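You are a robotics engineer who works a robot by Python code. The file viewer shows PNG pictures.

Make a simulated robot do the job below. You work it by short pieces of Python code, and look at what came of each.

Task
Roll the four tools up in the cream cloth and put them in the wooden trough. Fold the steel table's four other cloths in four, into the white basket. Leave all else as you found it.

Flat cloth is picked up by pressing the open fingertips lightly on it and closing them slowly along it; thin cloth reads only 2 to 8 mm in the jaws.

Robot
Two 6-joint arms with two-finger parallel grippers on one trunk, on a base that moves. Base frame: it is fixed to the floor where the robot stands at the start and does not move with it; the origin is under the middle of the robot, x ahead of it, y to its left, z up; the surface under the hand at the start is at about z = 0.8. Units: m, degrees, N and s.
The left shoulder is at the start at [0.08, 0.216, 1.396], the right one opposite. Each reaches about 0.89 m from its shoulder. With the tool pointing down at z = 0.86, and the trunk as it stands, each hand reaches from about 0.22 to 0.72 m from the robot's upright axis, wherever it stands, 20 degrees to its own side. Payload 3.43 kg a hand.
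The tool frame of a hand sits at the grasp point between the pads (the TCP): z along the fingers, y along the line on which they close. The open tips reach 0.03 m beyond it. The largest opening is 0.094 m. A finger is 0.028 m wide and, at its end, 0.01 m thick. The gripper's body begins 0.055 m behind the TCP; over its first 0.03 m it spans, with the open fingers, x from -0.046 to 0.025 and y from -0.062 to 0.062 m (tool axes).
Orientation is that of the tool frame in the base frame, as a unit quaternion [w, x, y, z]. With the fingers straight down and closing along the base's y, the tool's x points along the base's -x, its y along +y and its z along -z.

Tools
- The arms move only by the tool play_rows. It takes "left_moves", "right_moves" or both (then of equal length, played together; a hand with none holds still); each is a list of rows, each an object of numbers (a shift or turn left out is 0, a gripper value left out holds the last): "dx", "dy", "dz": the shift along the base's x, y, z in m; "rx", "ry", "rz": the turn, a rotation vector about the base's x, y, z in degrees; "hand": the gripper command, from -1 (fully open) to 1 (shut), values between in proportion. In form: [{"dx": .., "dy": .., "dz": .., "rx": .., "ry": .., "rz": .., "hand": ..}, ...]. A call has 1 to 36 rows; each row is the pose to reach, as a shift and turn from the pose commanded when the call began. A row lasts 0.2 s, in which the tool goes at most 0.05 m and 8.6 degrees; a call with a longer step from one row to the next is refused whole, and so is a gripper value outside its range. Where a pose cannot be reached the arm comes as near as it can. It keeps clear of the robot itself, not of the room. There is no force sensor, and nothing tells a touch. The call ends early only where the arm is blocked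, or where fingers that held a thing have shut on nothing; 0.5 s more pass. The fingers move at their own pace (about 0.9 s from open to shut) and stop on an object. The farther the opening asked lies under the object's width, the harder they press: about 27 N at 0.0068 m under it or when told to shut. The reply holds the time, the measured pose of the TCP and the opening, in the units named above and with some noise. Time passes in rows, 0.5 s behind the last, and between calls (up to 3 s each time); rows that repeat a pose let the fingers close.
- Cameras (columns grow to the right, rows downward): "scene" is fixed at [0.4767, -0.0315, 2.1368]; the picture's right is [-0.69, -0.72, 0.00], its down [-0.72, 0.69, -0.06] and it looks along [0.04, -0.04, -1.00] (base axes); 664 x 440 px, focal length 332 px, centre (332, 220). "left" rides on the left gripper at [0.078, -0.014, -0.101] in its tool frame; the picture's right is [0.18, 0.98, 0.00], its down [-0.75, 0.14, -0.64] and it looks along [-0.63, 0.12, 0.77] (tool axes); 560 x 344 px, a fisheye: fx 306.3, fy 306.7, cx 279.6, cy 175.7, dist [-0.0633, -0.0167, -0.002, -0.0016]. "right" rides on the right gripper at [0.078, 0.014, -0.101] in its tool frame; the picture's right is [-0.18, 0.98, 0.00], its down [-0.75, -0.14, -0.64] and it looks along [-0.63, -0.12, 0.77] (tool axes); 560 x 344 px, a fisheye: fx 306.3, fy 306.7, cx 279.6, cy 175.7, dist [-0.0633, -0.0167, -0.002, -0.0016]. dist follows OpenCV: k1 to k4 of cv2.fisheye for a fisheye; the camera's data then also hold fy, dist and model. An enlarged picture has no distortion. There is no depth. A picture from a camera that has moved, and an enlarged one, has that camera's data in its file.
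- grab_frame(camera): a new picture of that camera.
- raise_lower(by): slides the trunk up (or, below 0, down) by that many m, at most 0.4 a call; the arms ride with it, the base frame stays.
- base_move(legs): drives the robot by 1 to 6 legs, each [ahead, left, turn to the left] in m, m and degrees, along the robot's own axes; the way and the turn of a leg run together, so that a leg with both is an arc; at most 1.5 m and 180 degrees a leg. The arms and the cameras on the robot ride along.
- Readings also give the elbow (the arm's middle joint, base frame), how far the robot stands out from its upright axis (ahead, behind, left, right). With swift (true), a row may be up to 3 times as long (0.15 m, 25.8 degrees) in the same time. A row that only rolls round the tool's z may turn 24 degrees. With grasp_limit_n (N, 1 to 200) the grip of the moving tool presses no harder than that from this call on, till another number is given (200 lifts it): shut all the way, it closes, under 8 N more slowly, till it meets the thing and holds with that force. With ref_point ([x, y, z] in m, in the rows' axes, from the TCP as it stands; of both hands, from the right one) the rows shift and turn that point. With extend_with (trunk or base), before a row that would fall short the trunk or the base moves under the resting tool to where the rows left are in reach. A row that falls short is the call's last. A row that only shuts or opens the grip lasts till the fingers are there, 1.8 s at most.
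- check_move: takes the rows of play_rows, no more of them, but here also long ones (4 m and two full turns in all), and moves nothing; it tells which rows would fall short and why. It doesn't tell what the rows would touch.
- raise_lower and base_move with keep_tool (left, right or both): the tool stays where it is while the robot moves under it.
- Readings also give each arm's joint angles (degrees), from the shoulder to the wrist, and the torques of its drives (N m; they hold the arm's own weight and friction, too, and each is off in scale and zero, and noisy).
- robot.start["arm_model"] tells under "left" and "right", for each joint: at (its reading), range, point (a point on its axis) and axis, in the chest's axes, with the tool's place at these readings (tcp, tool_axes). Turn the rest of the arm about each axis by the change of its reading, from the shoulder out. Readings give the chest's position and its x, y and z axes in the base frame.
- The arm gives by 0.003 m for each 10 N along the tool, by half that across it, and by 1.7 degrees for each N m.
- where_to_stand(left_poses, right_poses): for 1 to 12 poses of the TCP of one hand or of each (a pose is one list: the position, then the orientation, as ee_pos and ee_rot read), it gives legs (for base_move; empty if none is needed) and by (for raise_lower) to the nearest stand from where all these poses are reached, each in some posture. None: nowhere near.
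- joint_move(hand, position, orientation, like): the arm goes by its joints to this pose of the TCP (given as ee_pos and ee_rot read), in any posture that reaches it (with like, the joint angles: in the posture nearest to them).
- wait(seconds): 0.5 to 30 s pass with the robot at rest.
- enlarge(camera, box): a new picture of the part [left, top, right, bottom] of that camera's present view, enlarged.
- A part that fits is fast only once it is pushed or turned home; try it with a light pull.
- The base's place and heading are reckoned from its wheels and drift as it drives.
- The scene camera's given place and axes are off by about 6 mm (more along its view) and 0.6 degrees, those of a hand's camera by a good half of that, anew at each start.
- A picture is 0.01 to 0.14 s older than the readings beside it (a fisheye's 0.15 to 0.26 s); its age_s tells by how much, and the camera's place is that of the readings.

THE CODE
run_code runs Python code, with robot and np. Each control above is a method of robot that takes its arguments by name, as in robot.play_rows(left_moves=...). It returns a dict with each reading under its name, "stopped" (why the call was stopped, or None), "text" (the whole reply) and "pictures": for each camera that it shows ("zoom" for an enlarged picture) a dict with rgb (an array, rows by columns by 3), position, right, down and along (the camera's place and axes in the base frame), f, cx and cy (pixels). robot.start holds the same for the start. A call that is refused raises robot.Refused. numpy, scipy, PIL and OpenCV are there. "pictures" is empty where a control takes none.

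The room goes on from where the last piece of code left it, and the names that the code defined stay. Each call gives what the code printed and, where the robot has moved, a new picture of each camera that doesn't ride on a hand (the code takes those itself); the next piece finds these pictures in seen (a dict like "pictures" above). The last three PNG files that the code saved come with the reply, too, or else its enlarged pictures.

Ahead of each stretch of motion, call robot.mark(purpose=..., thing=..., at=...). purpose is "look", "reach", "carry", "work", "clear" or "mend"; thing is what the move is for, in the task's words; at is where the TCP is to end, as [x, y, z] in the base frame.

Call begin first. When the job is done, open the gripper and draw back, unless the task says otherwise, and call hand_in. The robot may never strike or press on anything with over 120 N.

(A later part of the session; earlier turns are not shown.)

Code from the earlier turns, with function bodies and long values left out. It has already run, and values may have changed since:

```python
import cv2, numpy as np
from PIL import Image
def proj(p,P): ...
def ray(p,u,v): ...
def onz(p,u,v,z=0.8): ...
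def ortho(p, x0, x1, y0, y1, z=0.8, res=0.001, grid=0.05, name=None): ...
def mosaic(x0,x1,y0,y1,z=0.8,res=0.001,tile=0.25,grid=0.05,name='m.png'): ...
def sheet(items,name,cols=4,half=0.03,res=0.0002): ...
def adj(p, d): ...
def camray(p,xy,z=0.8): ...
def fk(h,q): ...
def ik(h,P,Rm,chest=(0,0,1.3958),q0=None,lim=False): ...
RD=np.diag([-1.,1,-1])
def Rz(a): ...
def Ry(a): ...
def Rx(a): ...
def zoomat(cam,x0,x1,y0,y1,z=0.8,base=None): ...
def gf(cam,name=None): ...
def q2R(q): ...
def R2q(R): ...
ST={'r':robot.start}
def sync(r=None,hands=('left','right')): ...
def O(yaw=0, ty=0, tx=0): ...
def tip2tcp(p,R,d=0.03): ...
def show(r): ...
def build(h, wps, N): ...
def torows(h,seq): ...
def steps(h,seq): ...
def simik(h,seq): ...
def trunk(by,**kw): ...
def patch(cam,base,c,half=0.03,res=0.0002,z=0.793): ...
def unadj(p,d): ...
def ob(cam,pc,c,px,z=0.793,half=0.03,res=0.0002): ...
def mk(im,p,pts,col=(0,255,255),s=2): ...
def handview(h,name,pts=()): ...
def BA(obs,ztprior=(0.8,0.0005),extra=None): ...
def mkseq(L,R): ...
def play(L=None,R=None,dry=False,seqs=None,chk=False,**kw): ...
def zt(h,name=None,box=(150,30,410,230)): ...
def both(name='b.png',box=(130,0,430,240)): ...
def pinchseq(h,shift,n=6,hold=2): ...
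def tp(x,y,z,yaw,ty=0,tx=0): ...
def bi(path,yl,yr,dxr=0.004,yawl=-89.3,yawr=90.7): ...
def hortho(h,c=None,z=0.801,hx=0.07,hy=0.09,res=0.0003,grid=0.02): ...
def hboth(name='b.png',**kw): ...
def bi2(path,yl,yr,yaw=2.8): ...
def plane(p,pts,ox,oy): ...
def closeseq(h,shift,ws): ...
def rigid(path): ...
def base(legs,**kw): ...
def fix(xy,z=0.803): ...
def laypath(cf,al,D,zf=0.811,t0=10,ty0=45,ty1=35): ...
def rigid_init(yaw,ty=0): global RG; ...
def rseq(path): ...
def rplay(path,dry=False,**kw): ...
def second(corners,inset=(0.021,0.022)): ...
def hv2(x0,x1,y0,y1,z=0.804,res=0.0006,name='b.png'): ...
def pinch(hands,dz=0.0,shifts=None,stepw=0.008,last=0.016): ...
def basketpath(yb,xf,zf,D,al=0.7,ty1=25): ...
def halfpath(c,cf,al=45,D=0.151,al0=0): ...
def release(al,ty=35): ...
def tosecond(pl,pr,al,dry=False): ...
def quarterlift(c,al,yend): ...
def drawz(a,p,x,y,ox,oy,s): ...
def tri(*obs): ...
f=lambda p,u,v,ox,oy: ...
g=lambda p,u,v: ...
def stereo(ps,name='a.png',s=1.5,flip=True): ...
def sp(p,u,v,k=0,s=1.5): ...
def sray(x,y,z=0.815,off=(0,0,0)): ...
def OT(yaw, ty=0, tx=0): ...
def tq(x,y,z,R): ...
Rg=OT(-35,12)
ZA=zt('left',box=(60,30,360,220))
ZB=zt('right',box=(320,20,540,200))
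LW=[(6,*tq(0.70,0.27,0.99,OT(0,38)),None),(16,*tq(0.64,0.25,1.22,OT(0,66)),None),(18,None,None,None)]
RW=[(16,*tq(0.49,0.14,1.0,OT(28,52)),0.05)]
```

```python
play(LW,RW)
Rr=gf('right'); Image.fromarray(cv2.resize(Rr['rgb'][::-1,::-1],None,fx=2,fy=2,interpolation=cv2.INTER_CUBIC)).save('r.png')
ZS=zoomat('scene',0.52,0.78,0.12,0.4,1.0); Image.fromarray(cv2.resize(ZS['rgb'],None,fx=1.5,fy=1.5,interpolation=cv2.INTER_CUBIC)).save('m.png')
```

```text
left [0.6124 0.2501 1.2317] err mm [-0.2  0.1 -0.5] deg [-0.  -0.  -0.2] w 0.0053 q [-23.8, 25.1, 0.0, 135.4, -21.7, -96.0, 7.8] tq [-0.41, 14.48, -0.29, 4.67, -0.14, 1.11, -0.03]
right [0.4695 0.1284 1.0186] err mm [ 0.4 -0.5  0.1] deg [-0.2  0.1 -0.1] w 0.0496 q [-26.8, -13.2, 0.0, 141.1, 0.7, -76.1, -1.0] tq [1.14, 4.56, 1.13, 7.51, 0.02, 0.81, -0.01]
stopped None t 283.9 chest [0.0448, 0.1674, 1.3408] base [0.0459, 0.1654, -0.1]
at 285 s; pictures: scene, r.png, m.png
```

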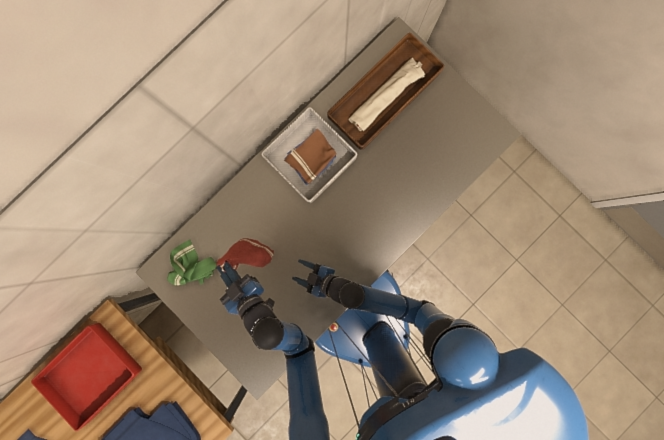

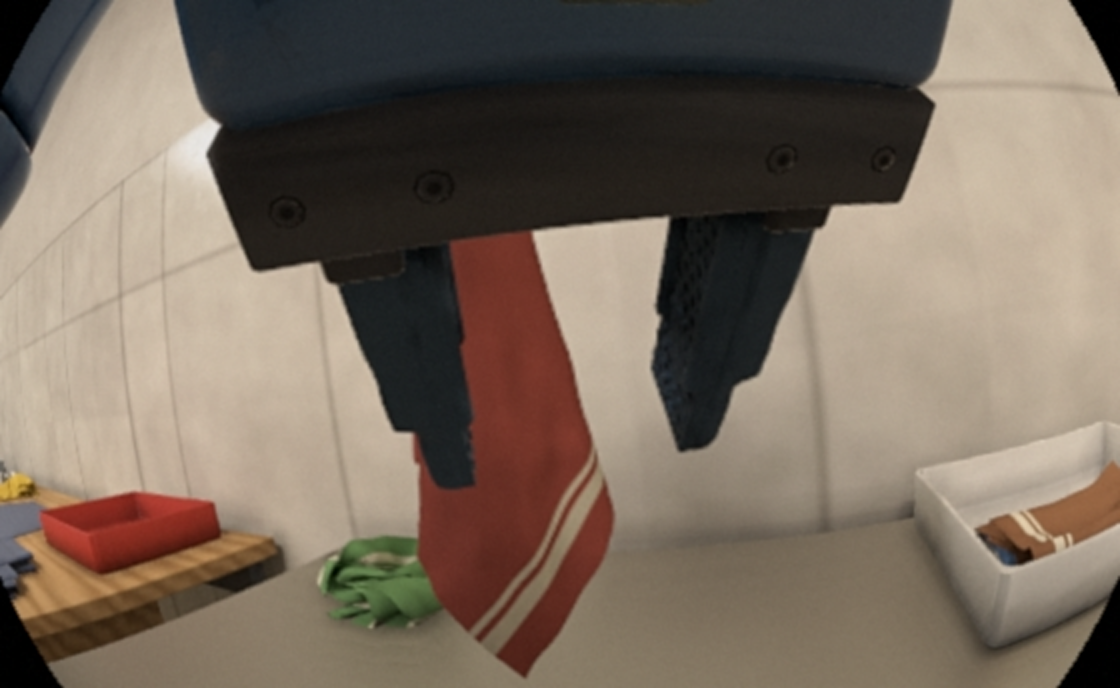

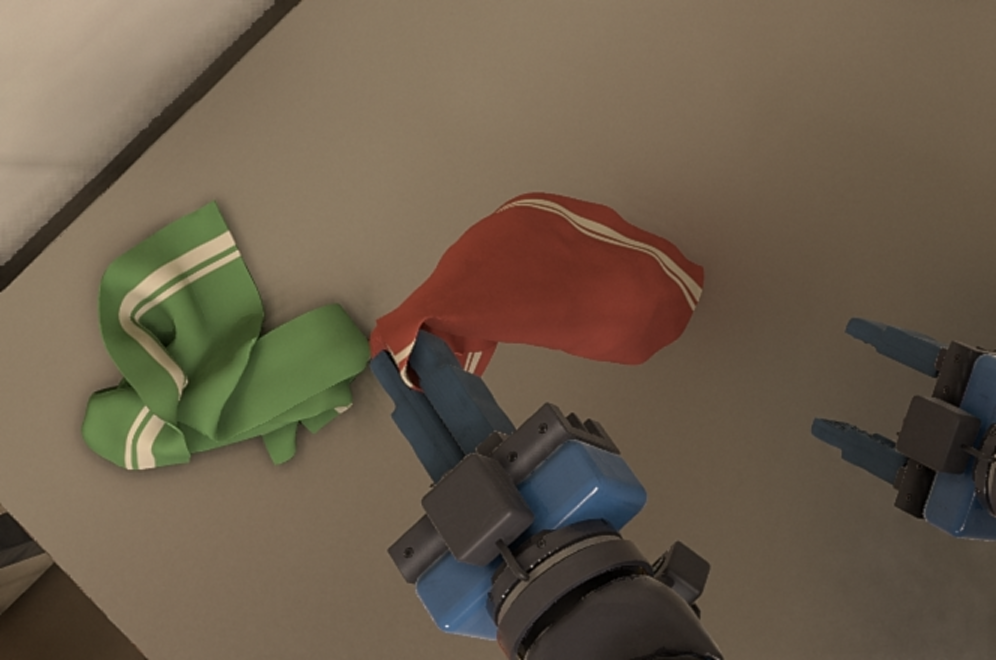

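```python
ZB=zt('right',box=(230,0,400,230)); ZA=zt('left',box=(180,0,380,170))
stereo([ZA,ZB])
ZS=zoomat('scene',0.58,0.72,0.19,0.33,0.98); Image.fromarray(cv2.resize(ZS['rgb'],None,fx=1.5,fy=1.5,interpolation=cv2.INTER_CUBIC)).save('m.png')
```

```text
at 286 s; pictures: a.png, m.png
```

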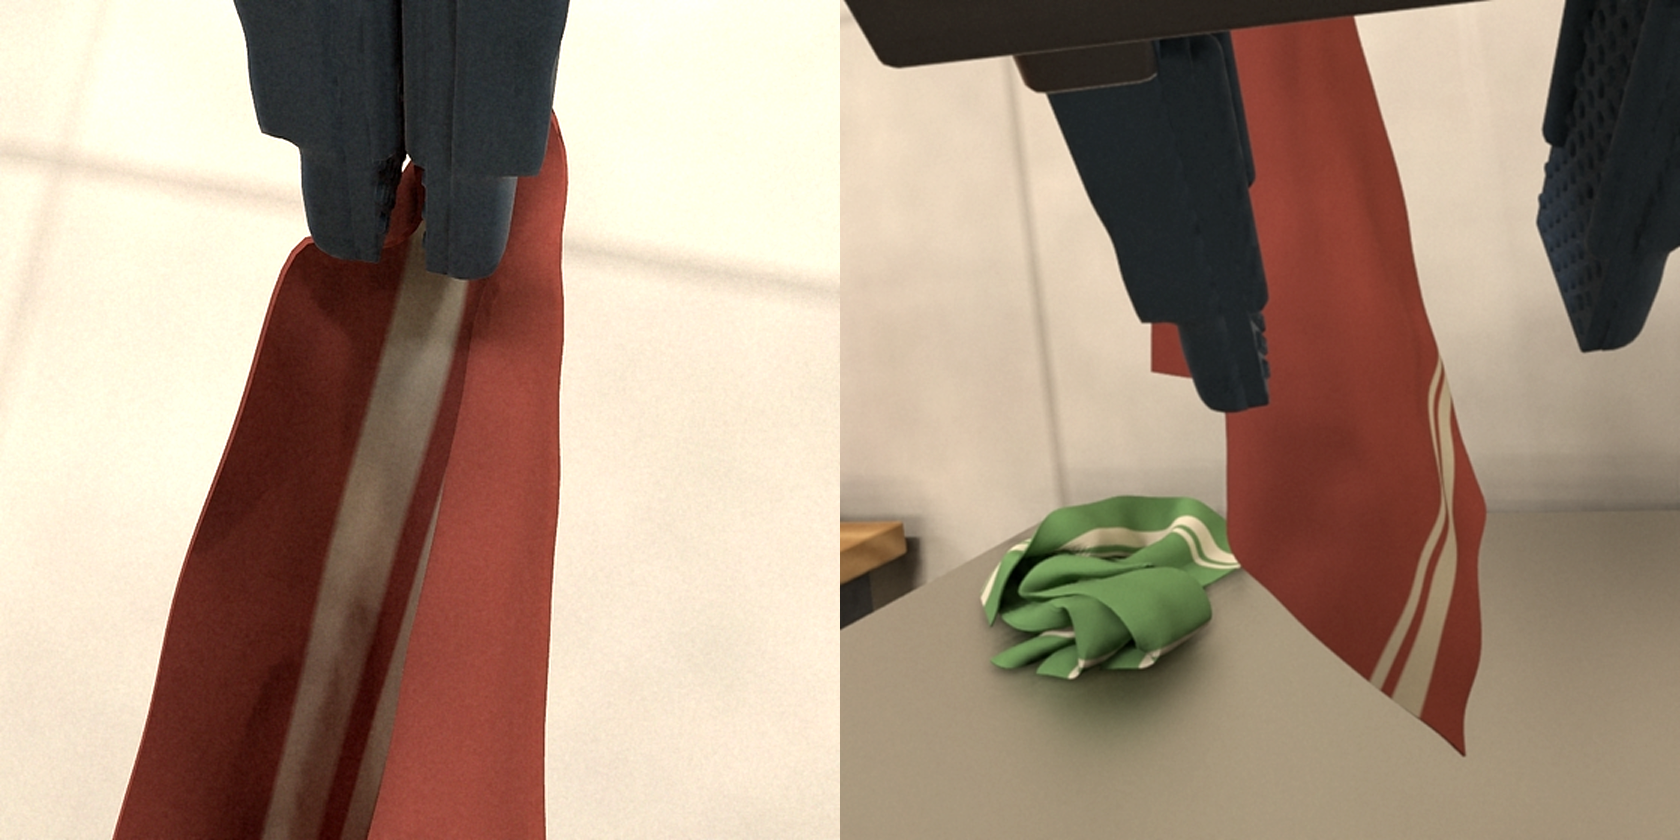

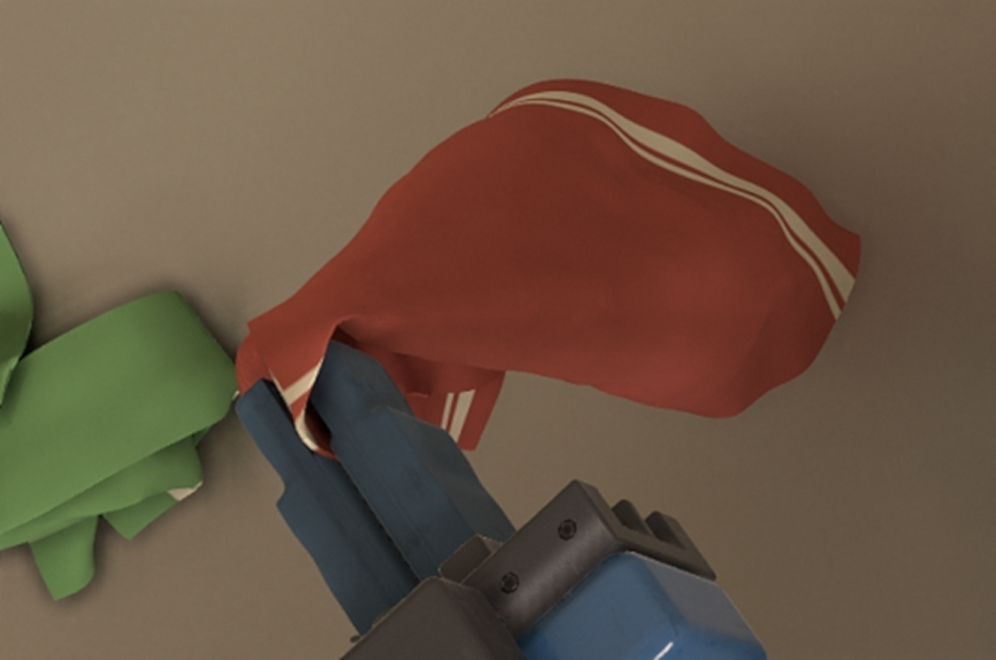

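```python
SOFF=np.array([0.002,0.0094,0.0])
def ss(p,u,v,s=1.5): return (p['position']+SOFF,ray(p,u/s,v/s))
print('R4',tri(ss(ZS,477,450),sp(ZB,1151,372,k=1)))
print('R1',tri(ss(ZS,860,237),sp(ZB,1465,756,k=1)))
for z in (0.95,0.955,0.96):
    for n,uv in (('corner',(477,450)),('edge',(505,372)),('stripe',(475,391))):
        c,d=ss(ZS,*uv); print(z,n,c+d*(z-c[2])/d[2])
ZB2=zt('right',box=(330,105,385,150)); ZS2=zoomat('scene',0.59,0.65,0.22,0.28,0.96)
Image.fromarray(np.hstack([cv2.resize(ZB2['rgb'][::-1,::-1],(660,660)),cv2.resize(ZS2['rgb'],(996,660))])).save('a.png')
```

```text
R4 (array([0.6313, 0.3026, 0.9689]), [0.0001, 0.0001])
R1 (array([0.6091, 0.1897, 0.8479]), [0.0011, 0.0011])
0.95 corner [0.6338 0.3077 0.95  ]
0.95 edge [0.6456 0.2845 0.95  ]
0.95 stripe [0.6479 0.2955 0.95  ]
0.955 corner [0.6332 0.3063 0.955 ]
0.955 edge [0.6449 0.2832 0.955 ]
0.955 stripe [0.6471 0.2942 0.955 ]
0.96 corner [0.6325 0.3049 0.96  ]
0.96 edge [0.6442 0.282  0.96  ]
0.96 stripe [0.6464 0.2928 0.96  ]
at 286 s; pictures: a.png
```

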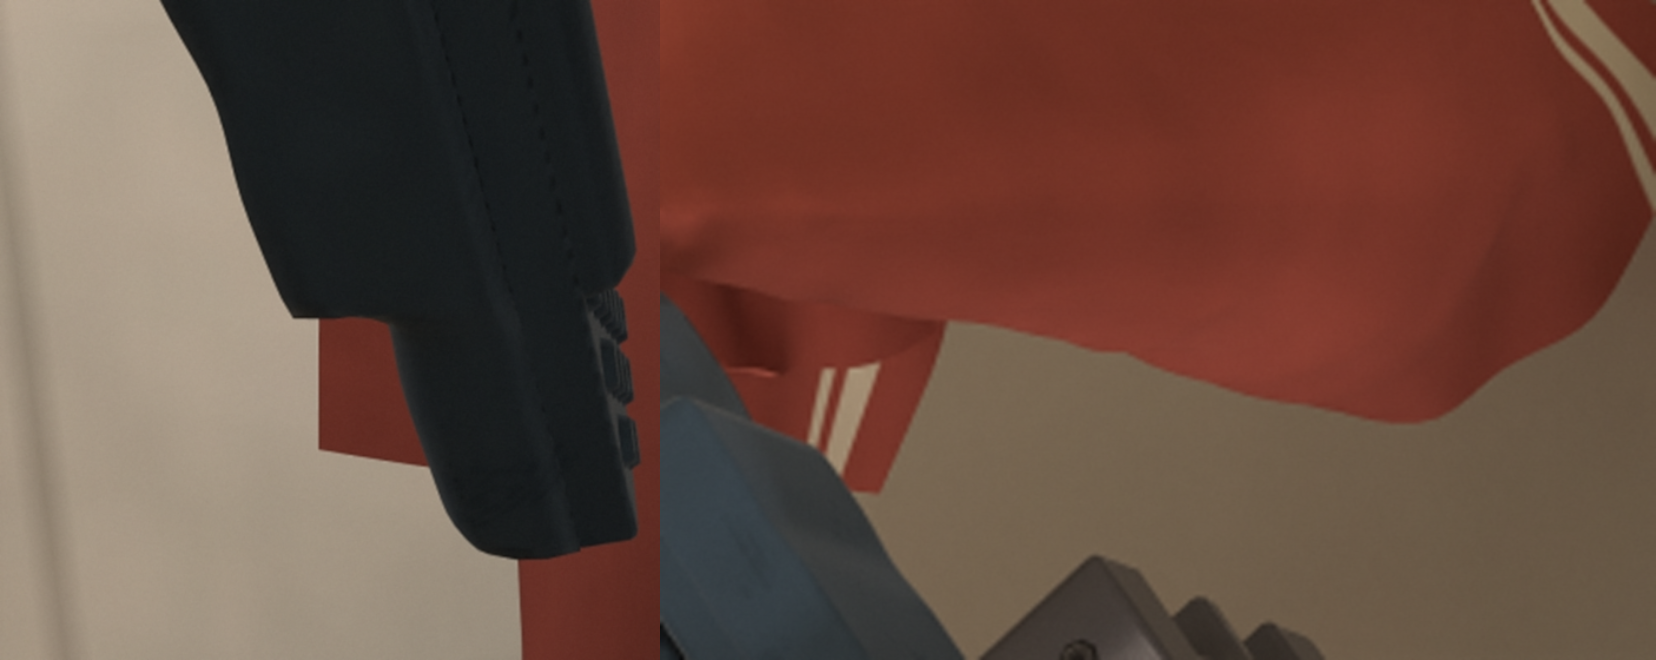

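```python
r=robot.raise_lower(by=0.13,keep_tool='both'); ST['r']=r; sync(r); show(r)
LW=[(16,*tq(0.69,0.27,1.205,O(-90,30)),None),(18,None,None,None)]
RW=[(16,*tq(0.585,0.085,0.985,OT(58,54)),0.055)]
play(LW,RW,dry=True,chk=True)
```

```text
left [0.6128 0.2504 1.2309] err mm [0. 0. 0.] deg [0. 0. 0.] w 0.0053 q [-23.7, 6.6, 0.0, 128.6, -22.6, -72.6, 17.2] tq [-0.62, 11.94, -0.18, 7.23, -0.37, 0.96, -0.06]
right [0.4692 0.1284 1.0179] err mm [0. 0. 0.] deg [0. 0. 0.] w 0.0496 q [-26.8, -20.5, 0.0, 121.9, 0.9, -49.5, -1.4] tq [0.76, 3.14, 0.64, 9.36, -0.04, 0.76, -0.1]
stopped None t 288.6 chest [0.0448, 0.1674, 1.4708] base [0.0459, 0.1654, -0.1]
left n 20 step 0.006 8.3 ikerr 0.00 qmin [ -23.    7.    0.  107.  -22. -111.  -80.] qmax [-13.  33.   0. 129.  -2. -73.  16.]
right n 20 step 0.011 2.6 ikerr 0.00 qmin [-26. -20.   0.  98.   2. -74. -66.] qmax [  4.   1.   0. 122.  48. -49.  -2.]
every row is in reach
at 289 s; pictures: scene
```

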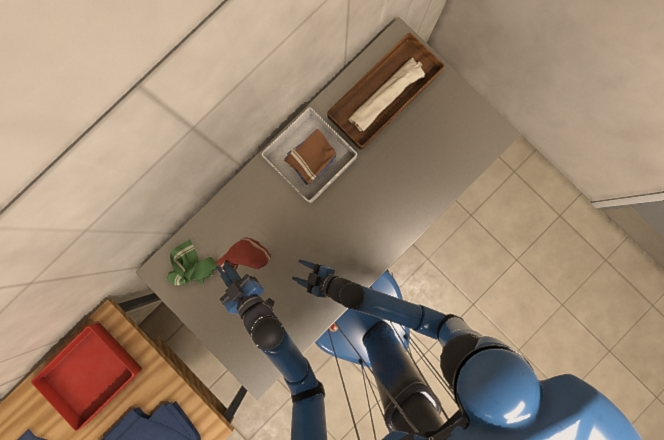

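```python
robot.mark(purpose='reach',thing='red cloth: the second corner',at=[0.66,0.2,0.98])
play(LW,RW)
def look3(c,zs=1.0,hw=0.13,boxr=(150,0,410,230),boxl=(150,0,410,230)):
    global ZA,ZB,ZS
    ZA=zt('left',box=boxl); ZB=zt('right',box=boxr); stereo([ZA,ZB])
    ZS=zoomat('scene',c[0]-hw,c[0]+hw,c[1]-hw,c[1]+hw,zs); Image.fromarray(cv2.resize(ZS['rgb'],None,fx=1.5,fy=1.5,interpolation=cv2.INTER_CUBIC)).save('m.png')
look3((0.69,0.26),hw=0.1)
```

```text
left [0.6745 0.2699 1.2317] err mm [-0.5 -0.1  0.7] deg [-0.2  0.  -0. ] w 0.0053 q [-14.1, 33.3, 0.0, 107.1, -7.4, -110.9, -80.4] tq [-0.77, 17.73, -0.13, 6.36, -0.06, 0.6, 0.0]
right [0.5719 0.0644 1.0032] err mm [-0.2 -0.   0.6] deg [ 0.2  0.  -0.2] w 0.0556 q [4.5, 0.6, 0.0, 98.7, 48.3, -74.0, -65.4] tq [0.57, 9.27, 0.74, 8.53, 0.89, 0.31, -0.04]
stopped None t 292.8 chest [0.0448, 0.1675, 1.4708] base [0.0459, 0.1654, -0.1]
at 294 s; pictures: scene, a.png, m.png
```

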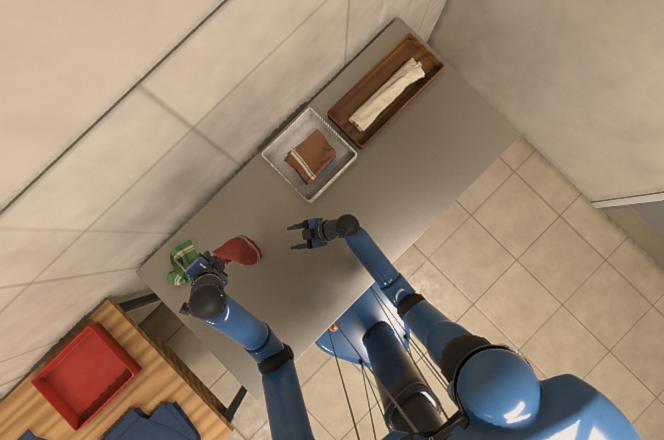

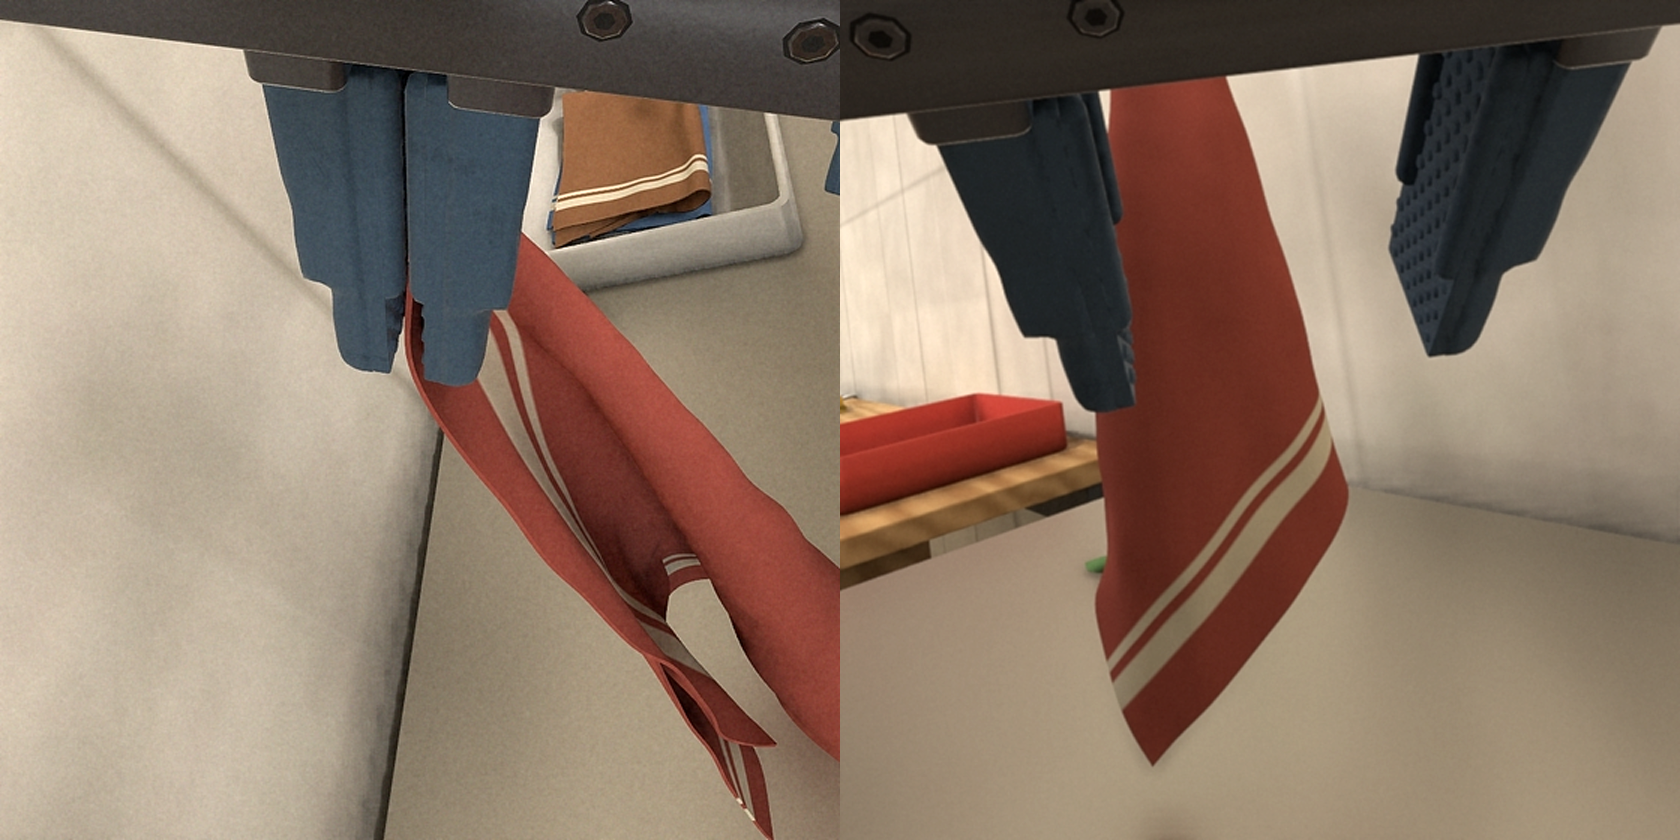

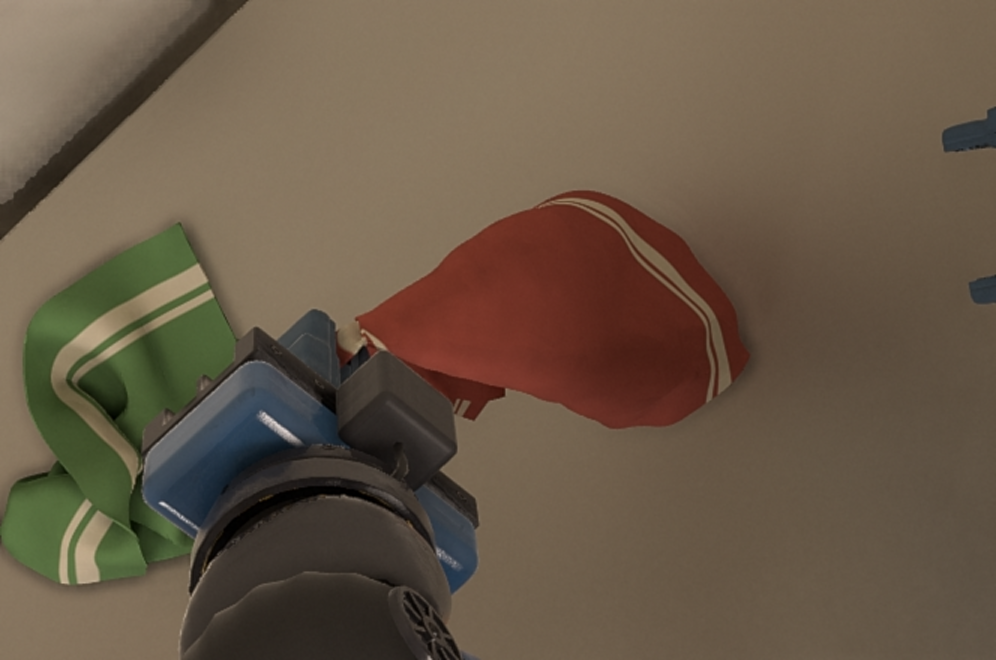

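```python
ZA=zt('left',box=(120,0,260,110)); ZS=zoomat('scene',0.64,0.71,0.25,0.33,0.96)
a=cv2.resize(ZA['rgb'],None,fx=1.5,fy=1.5,interpolation=cv2.INTER_CUBIC)[::-1,::-1]; b=cv2.resize(ZS['rgb'],None,fx=1.5,fy=1.5,interpolation=cv2.INTER_CUBIC)
Image.fromarray(np.clip(a*1.2,0,255).astype(np.uint8)).save('a.png'); Image.fromarray(np.clip(b*1.4,0,255).astype(np.uint8)).save('m.png')
handview('left','l.png');
```

```text
at 294 s; pictures: a.png, m.png, l.png
```

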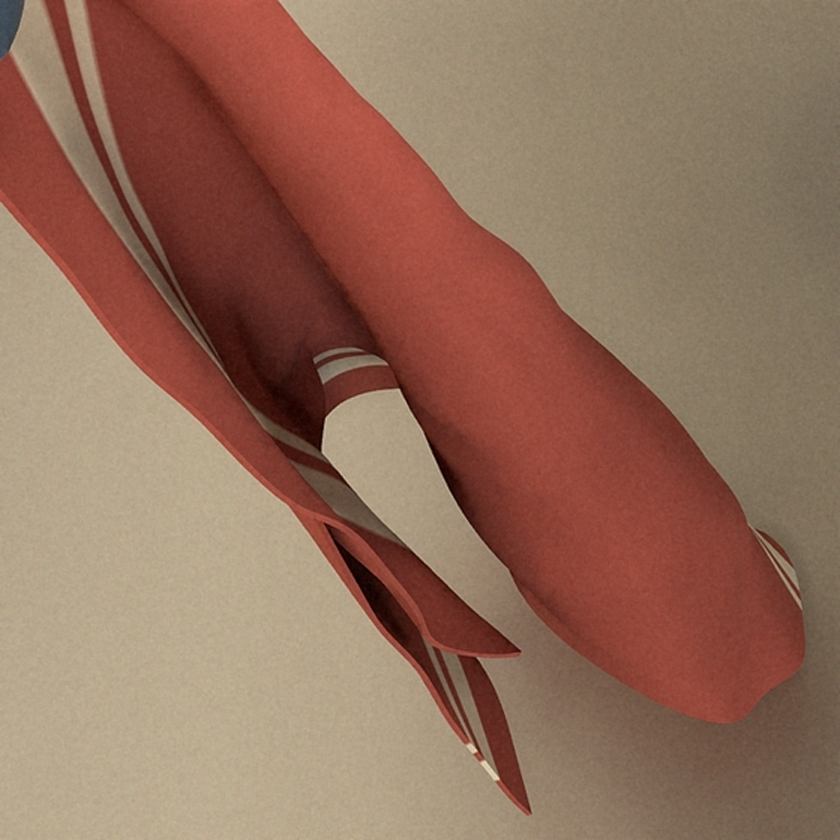

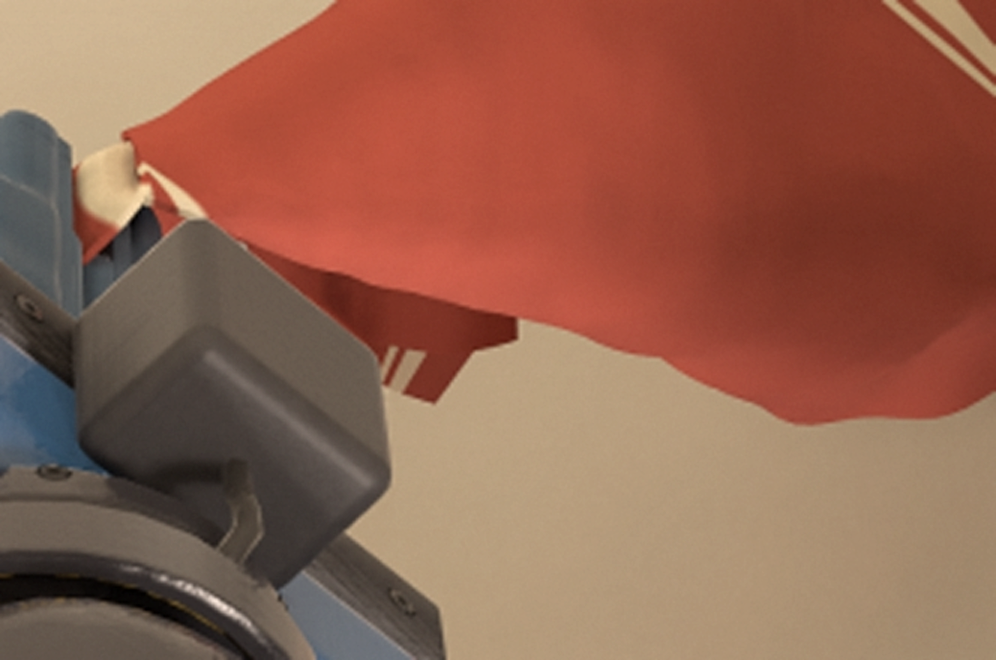

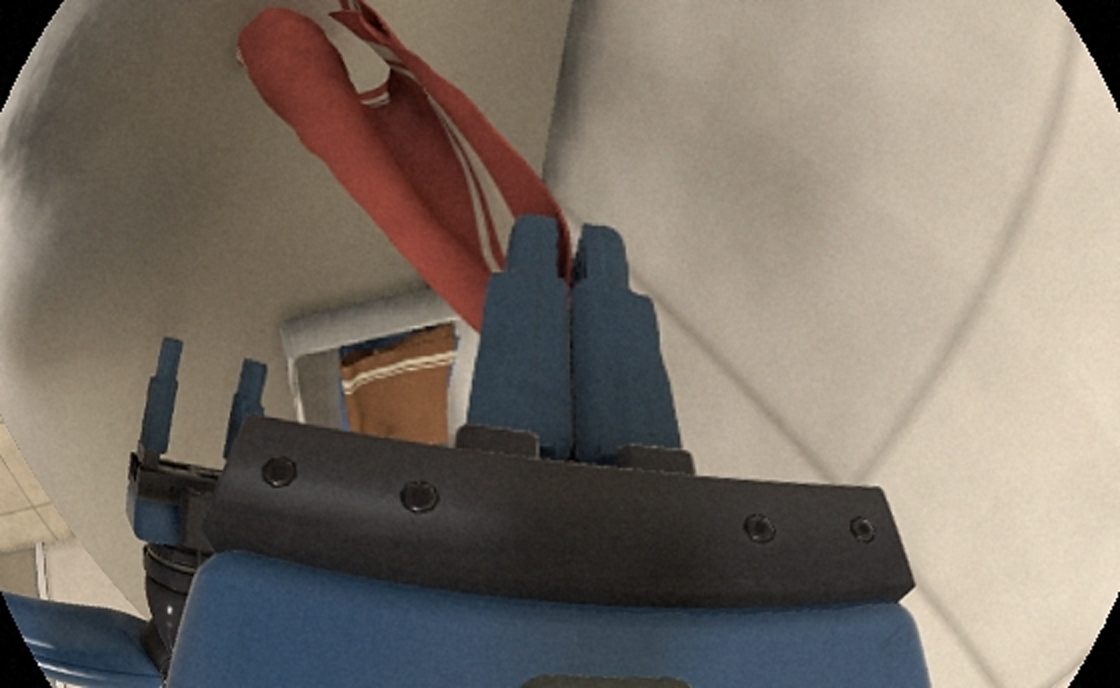

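```python
print('R2',tri(ss(ZS,436,404),sp(ZA,530,814)))
print('R2 stripe',tri(ss(ZS,403,394),sp(ZA,499,781)))
print('R4',tri(ss(ZS,518,342),sp(ZA,521,654)))
for z in (0.92,0.95,0.98):
  for n,uv in (('lobe tip',(728,722)),('lobe in',(512,575)),('R4 edge',(430,643)),('R2 edge',(478,660))):
    p,u,v=sp(ZA,*uv); print(z,n,onz(p,u,v,z))
```

```text
R2 (array([0.6775, 0.3221, 0.9388]), [0.0014, 0.0014])
R2 stripe (array([0.6794, 0.3192, 0.9591]), [0.0014, 0.0014])
R4 (array([0.6711, 0.297 , 0.9665]), [0.0012, 0.0012])
0.92 lobe tip [0.6361 0.2978 0.92  ]
0.92 lobe in [0.6784 0.2729 0.92  ]
0.92 R4 edge [0.6993 0.2895 0.92  ]
0.92 R2 edge [0.6881 0.2919 0.92  ]
0.95 lobe tip [0.634 0.302 0.95 ]
0.95 lobe in [0.6731 0.2789 0.95  ]
0.95 R4 edge [0.6924 0.2944 0.95  ]
0.95 R2 edge [0.6821 0.2965 0.95  ]
0.98 lobe tip [0.6319 0.3062 0.98  ]
0.98 lobe in [0.6678 0.285  0.98  ]
0.98 R4 edge [0.6855 0.2992 0.98  ]
0.98 R2 edge [0.6761 0.3012 0.98  ]
at 294 s; pictures: none, as the robot has not moved
```

```python
ch=np.array(ST['r']['chest position'])
for rot in (45,55,65):
  for y in (0.16,0.22,0.27):
    P,R=tq(0.70,y,1.205,Rz(rot)@O(-90,30)); q,e=ik('left',P,R,chest=ch,q0=ST['r']['left_joint angles']); el=fk('left',q)[2][3]+ch
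    v=Rz(rot)@np.array([-0.0125,0.052,0]); c=np.array([0.70,y,0.939])+v; az=-72+rot+8
    P2,R2=tq(*c,OT(az,50)); q2,e2=ik('right',P2,R2,chest=ch,q0=[-20,10,0,90,0,-60,0]); pts=fk('right',q2)[2]
    print(rot,y,np.round(q),round(e,2),np.round(el,2),'|',np.round(q2),round(e2,2),np.round(pts[5]+ch,2))
```

```text
45 0.16 [ -32.   49.    0.   76.  -32. -113.  -29.] 0.0 [0.38 0.23 1.26] | [-39.  18.   0.  70. -46. -65.  70.] 0.0 [0.48 0.25 1.09]
45 0.22 [ -27.   44.    0.   84.  -32. -115.  -36.] 0.0 [0.38 0.26 1.24] | [-45.  26.   0.  57. -49. -66.  77.] 0.0 [0.48 0.31 1.09]
45 0.27 [ -22.   42.    0.   90.  -31. -115.  -41.] 0.0 [0.37 0.28 1.22] | [-48.  35.   0.  42. -52. -64.  86.] 0.0 [0.48 0.36 1.09]
55 0.16 [ -32.   52.    0.   69.  -33. -115.  -19.] 0.0 [0.39 0.22 1.28] | [-36.  12.   0.  78. -40. -58.  57.] 0.0 [0.47 0.21 1.09]
55 0.22 [ -27.   47.    0.   79.  -34. -117.  -26.] 0.0 [0.38 0.25 1.25] | [-42.  19.   0.  68. -44. -60.  65.] 0.0 [0.47 0.27 1.09]
55 0.27 [ -22.   44.    0.   85.  -33. -117.  -31.] 0.0 [0.38 0.28 1.24] | [-46.  26.   0.  57. -47. -60.  71.] 0.0 [0.47 0.32 1.09]
65 0.16 [ -32.   56.    0.   61.  -34. -117.   -8.] 0.0 [0.4  0.21 1.3 ] | [-32.   8.   0.  84. -31. -51.  42.] 0.0 [0.47 0.17 1.09]
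65 0.22 [ -27.   50.    0.   72.  -35. -119.  -16.] 0.0 [0.39 0.24 1.27] | [-39.  14.   0.  76. -36. -53.  50.] 0.0 [0.47 0.23 1.09]
65 0.27 [ -23.   47.    0.   79.  -35. -119.  -22.] 0.0 [0.39 0.27 1.25] | [-44.  20.   0.  67. -40. -53.  57.] 0.0 [0.47 0.28 1.09]
at 294 s; pictures: none, as the robot has not moved
```

```python
LW=[(13,*tq(0.70,0.16,1.2,Rz(50)@O(-90,34)),None),(16,None,None,None)]
RW=[(7,*tq(0.545,0.14,0.99,OT(22,52)),0.04),(16,*tq(0.578,0.20,0.992,OT(-14,50)),0.032)]
play(LW,RW,dry=True); play(LW,RW)
```

```text
left n 16 step 0.014 5.8 ikerr 0.00 qmin [ -33.   33.    0.   72.  -37. -112.  -79.] qmax [ -15.   49.    0.  107.   -8. -110.  -24.]
right n 16 step 0.016 6.9 ikerr 0.00 qmin [-46. -13.   0.  94. -43. -76. -64.] qmax [  4.   8.   0. 114.  47. -49.  61.]
left [0.6894 0.1467 1.2262] err mm [ 0.2 -0.4  1.3] deg [-0.1 -0.  -0.1] w 0.0053 q [-33.4, 49.0, 0.0, 72.7, -36.8, -112.3, -23.9] tq [-0.48, 22.23, -0.12, 6.95, -0.61, 0.23, -0.03]
right [0.5557 0.2049 1.0123] err mm [-0.  -0.7  1. ] deg [ 0.1 -0.2  0.1] w 0.0338 q [-46.3, 7.5, 0.0, 94.1, -43.4, -75.7, 61.3] tq [0.96, 11.18, 0.88, 8.56, -0.81, 0.34, -0.05]
stopped None t 297.9 chest [0.045, 0.1673, 1.4708] base [0.0459, 0.1654, -0.1]
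at 298 s; pictures: scene
```

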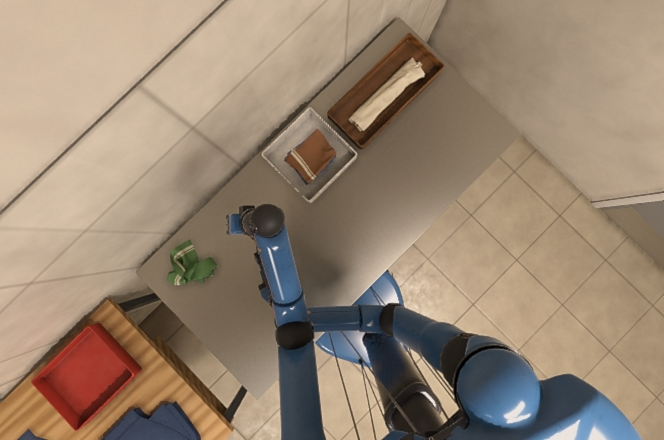

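```python
ZA=zt('left',box=(110,0,250,110)); ZB=zt('right',box=(200,0,360,150)); stereo([ZA,ZB])
ZS=zoomat('scene',0.62,0.72,0.12,0.22,0.95); Image.fromarray(np.clip(cv2.resize(ZS['rgb'],None,fx=1.5,fy=1.5,interpolation=cv2.INTER_CUBIC)*1.3,0,255).astype(np.uint8)).save('m.png')
```

```text
at 298 s; pictures: a.png, m.png
```

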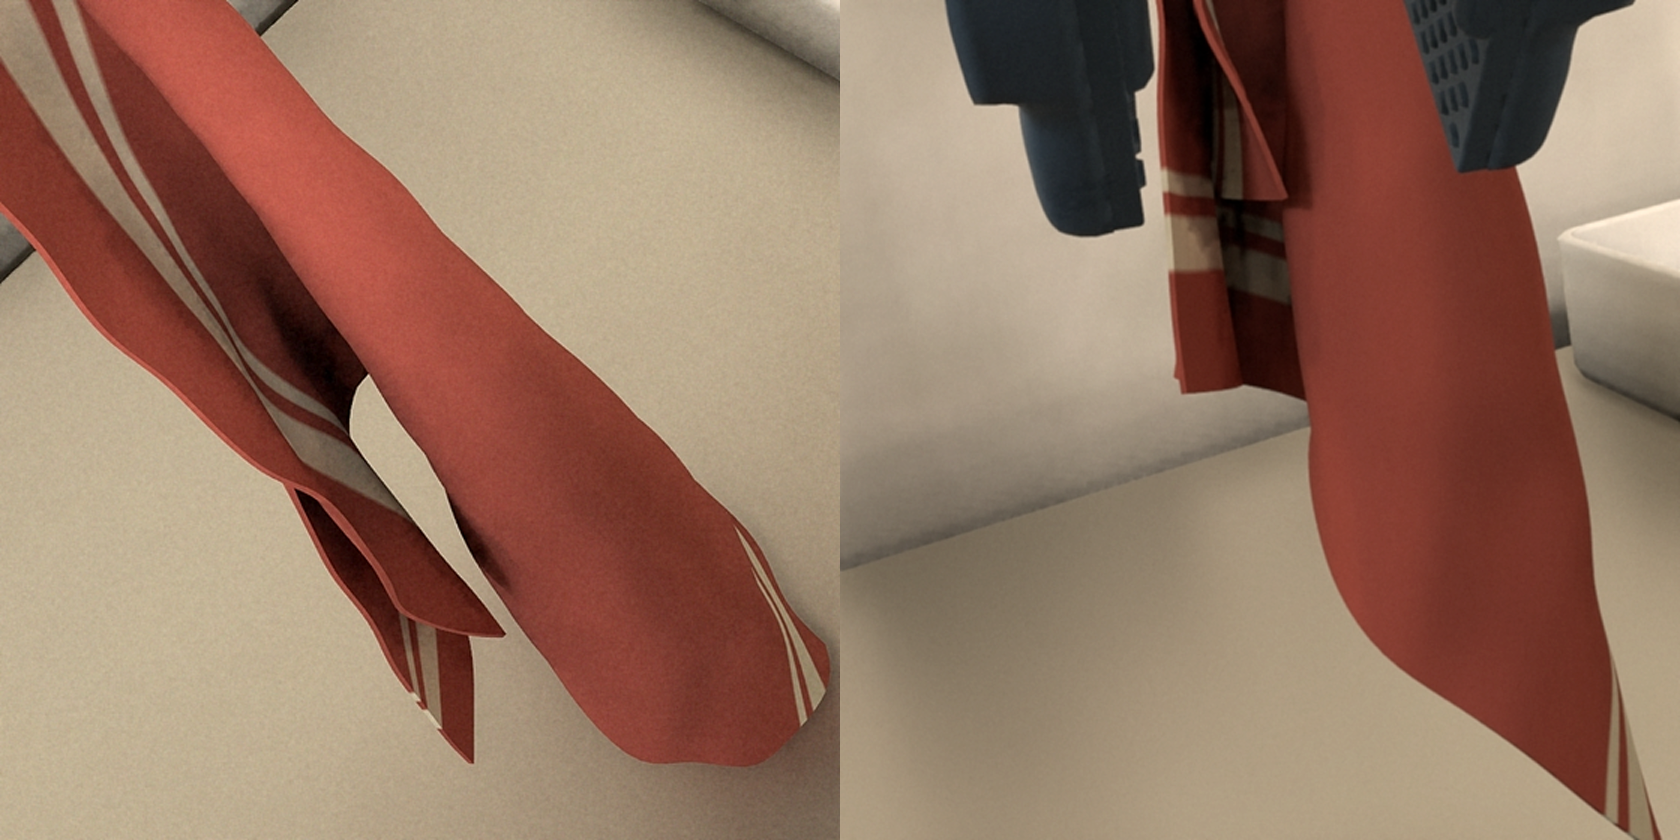

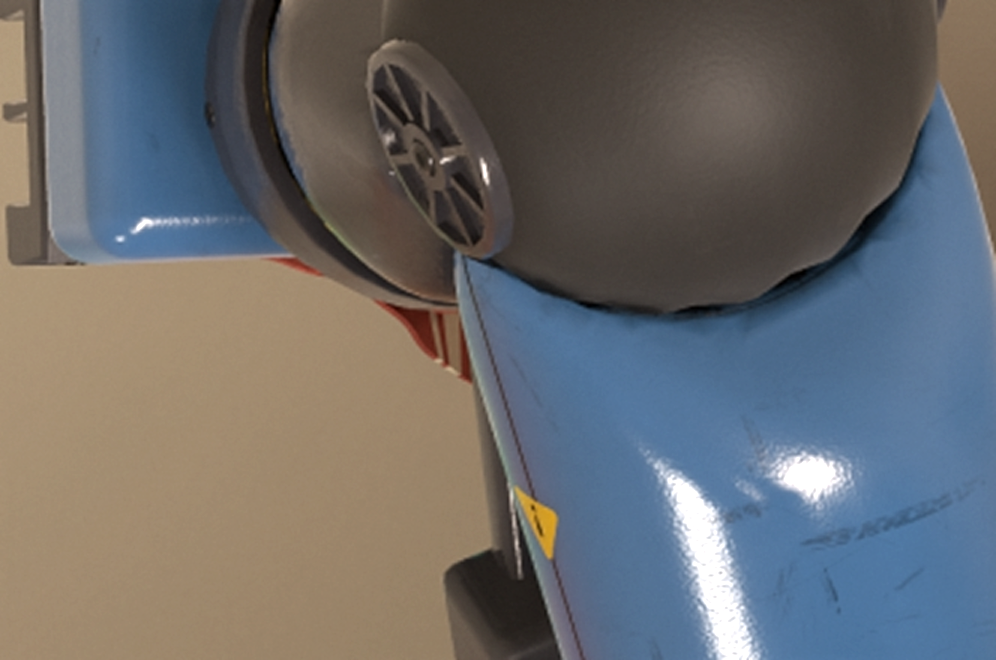

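```python
for n,a,b in (('R2',(473,763),(1182,393)),('R2 stripe',(441,728),(1170,271)),('R4',(505,635),(1286,200)),('R2 bottom',(470,640),(1238,386))):
    print(n,tri(sp(ZA,*a),sp(ZB,*b,k=1)))
for z in (0.90,0.92,0.94):
    p,u,v=sp(ZA,640,757); print('lobe',z,onz(p,u,v,z))
```

```text
R2 (array([0.6665, 0.1929, 0.9302]), [0.0003, 0.0003])
R2 stripe (array([0.6695, 0.1913, 0.9516]), [0.0005, 0.0005])
R4 (array([0.6719, 0.1662, 0.9591]), [0.0008, 0.0008])
R2 bottom (array([0.686 , 0.1765, 0.9213]), [0.0004, 0.0004])
lobe 0.9 [0.6541 0.1641 0.9   ]
lobe 0.92 [0.6504 0.1632 0.92  ]
lobe 0.94 [0.6468 0.1623 0.94  ]
at 298 s; pictures: none, as the robot has not moved
```

```python
ZB2=zt('right',box=(200,0,360,150)); print('moved px',np.abs(ZB2['rgb'].astype(int)-ZB['rgb'].astype(int)).mean())
Rg=OT(-32,52); tg=np.array([0.681,0.186,0.931]); d=Rg[:,2]
RW=[(7,*tq(*(tg-d*0.045),Rg),0.027),(13,*tq(*tg,Rg),None)]
play(None,RW,dry=True,chk=True)
Image.fromarray(np.hstack([ZB['rgb'],ZB2['rgb']])).save('a.png')
```

```text
moved px 1.049984056122449
right n 13 step 0.016 3.9 ikerr 0.00 qmin [-46.   8.   0.  47. -54. -78.  63.] qmax [-40.  31.   0.  92. -44. -68.  89.]
every row is in reach
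at 298 s; pictures: scene, a.png
```

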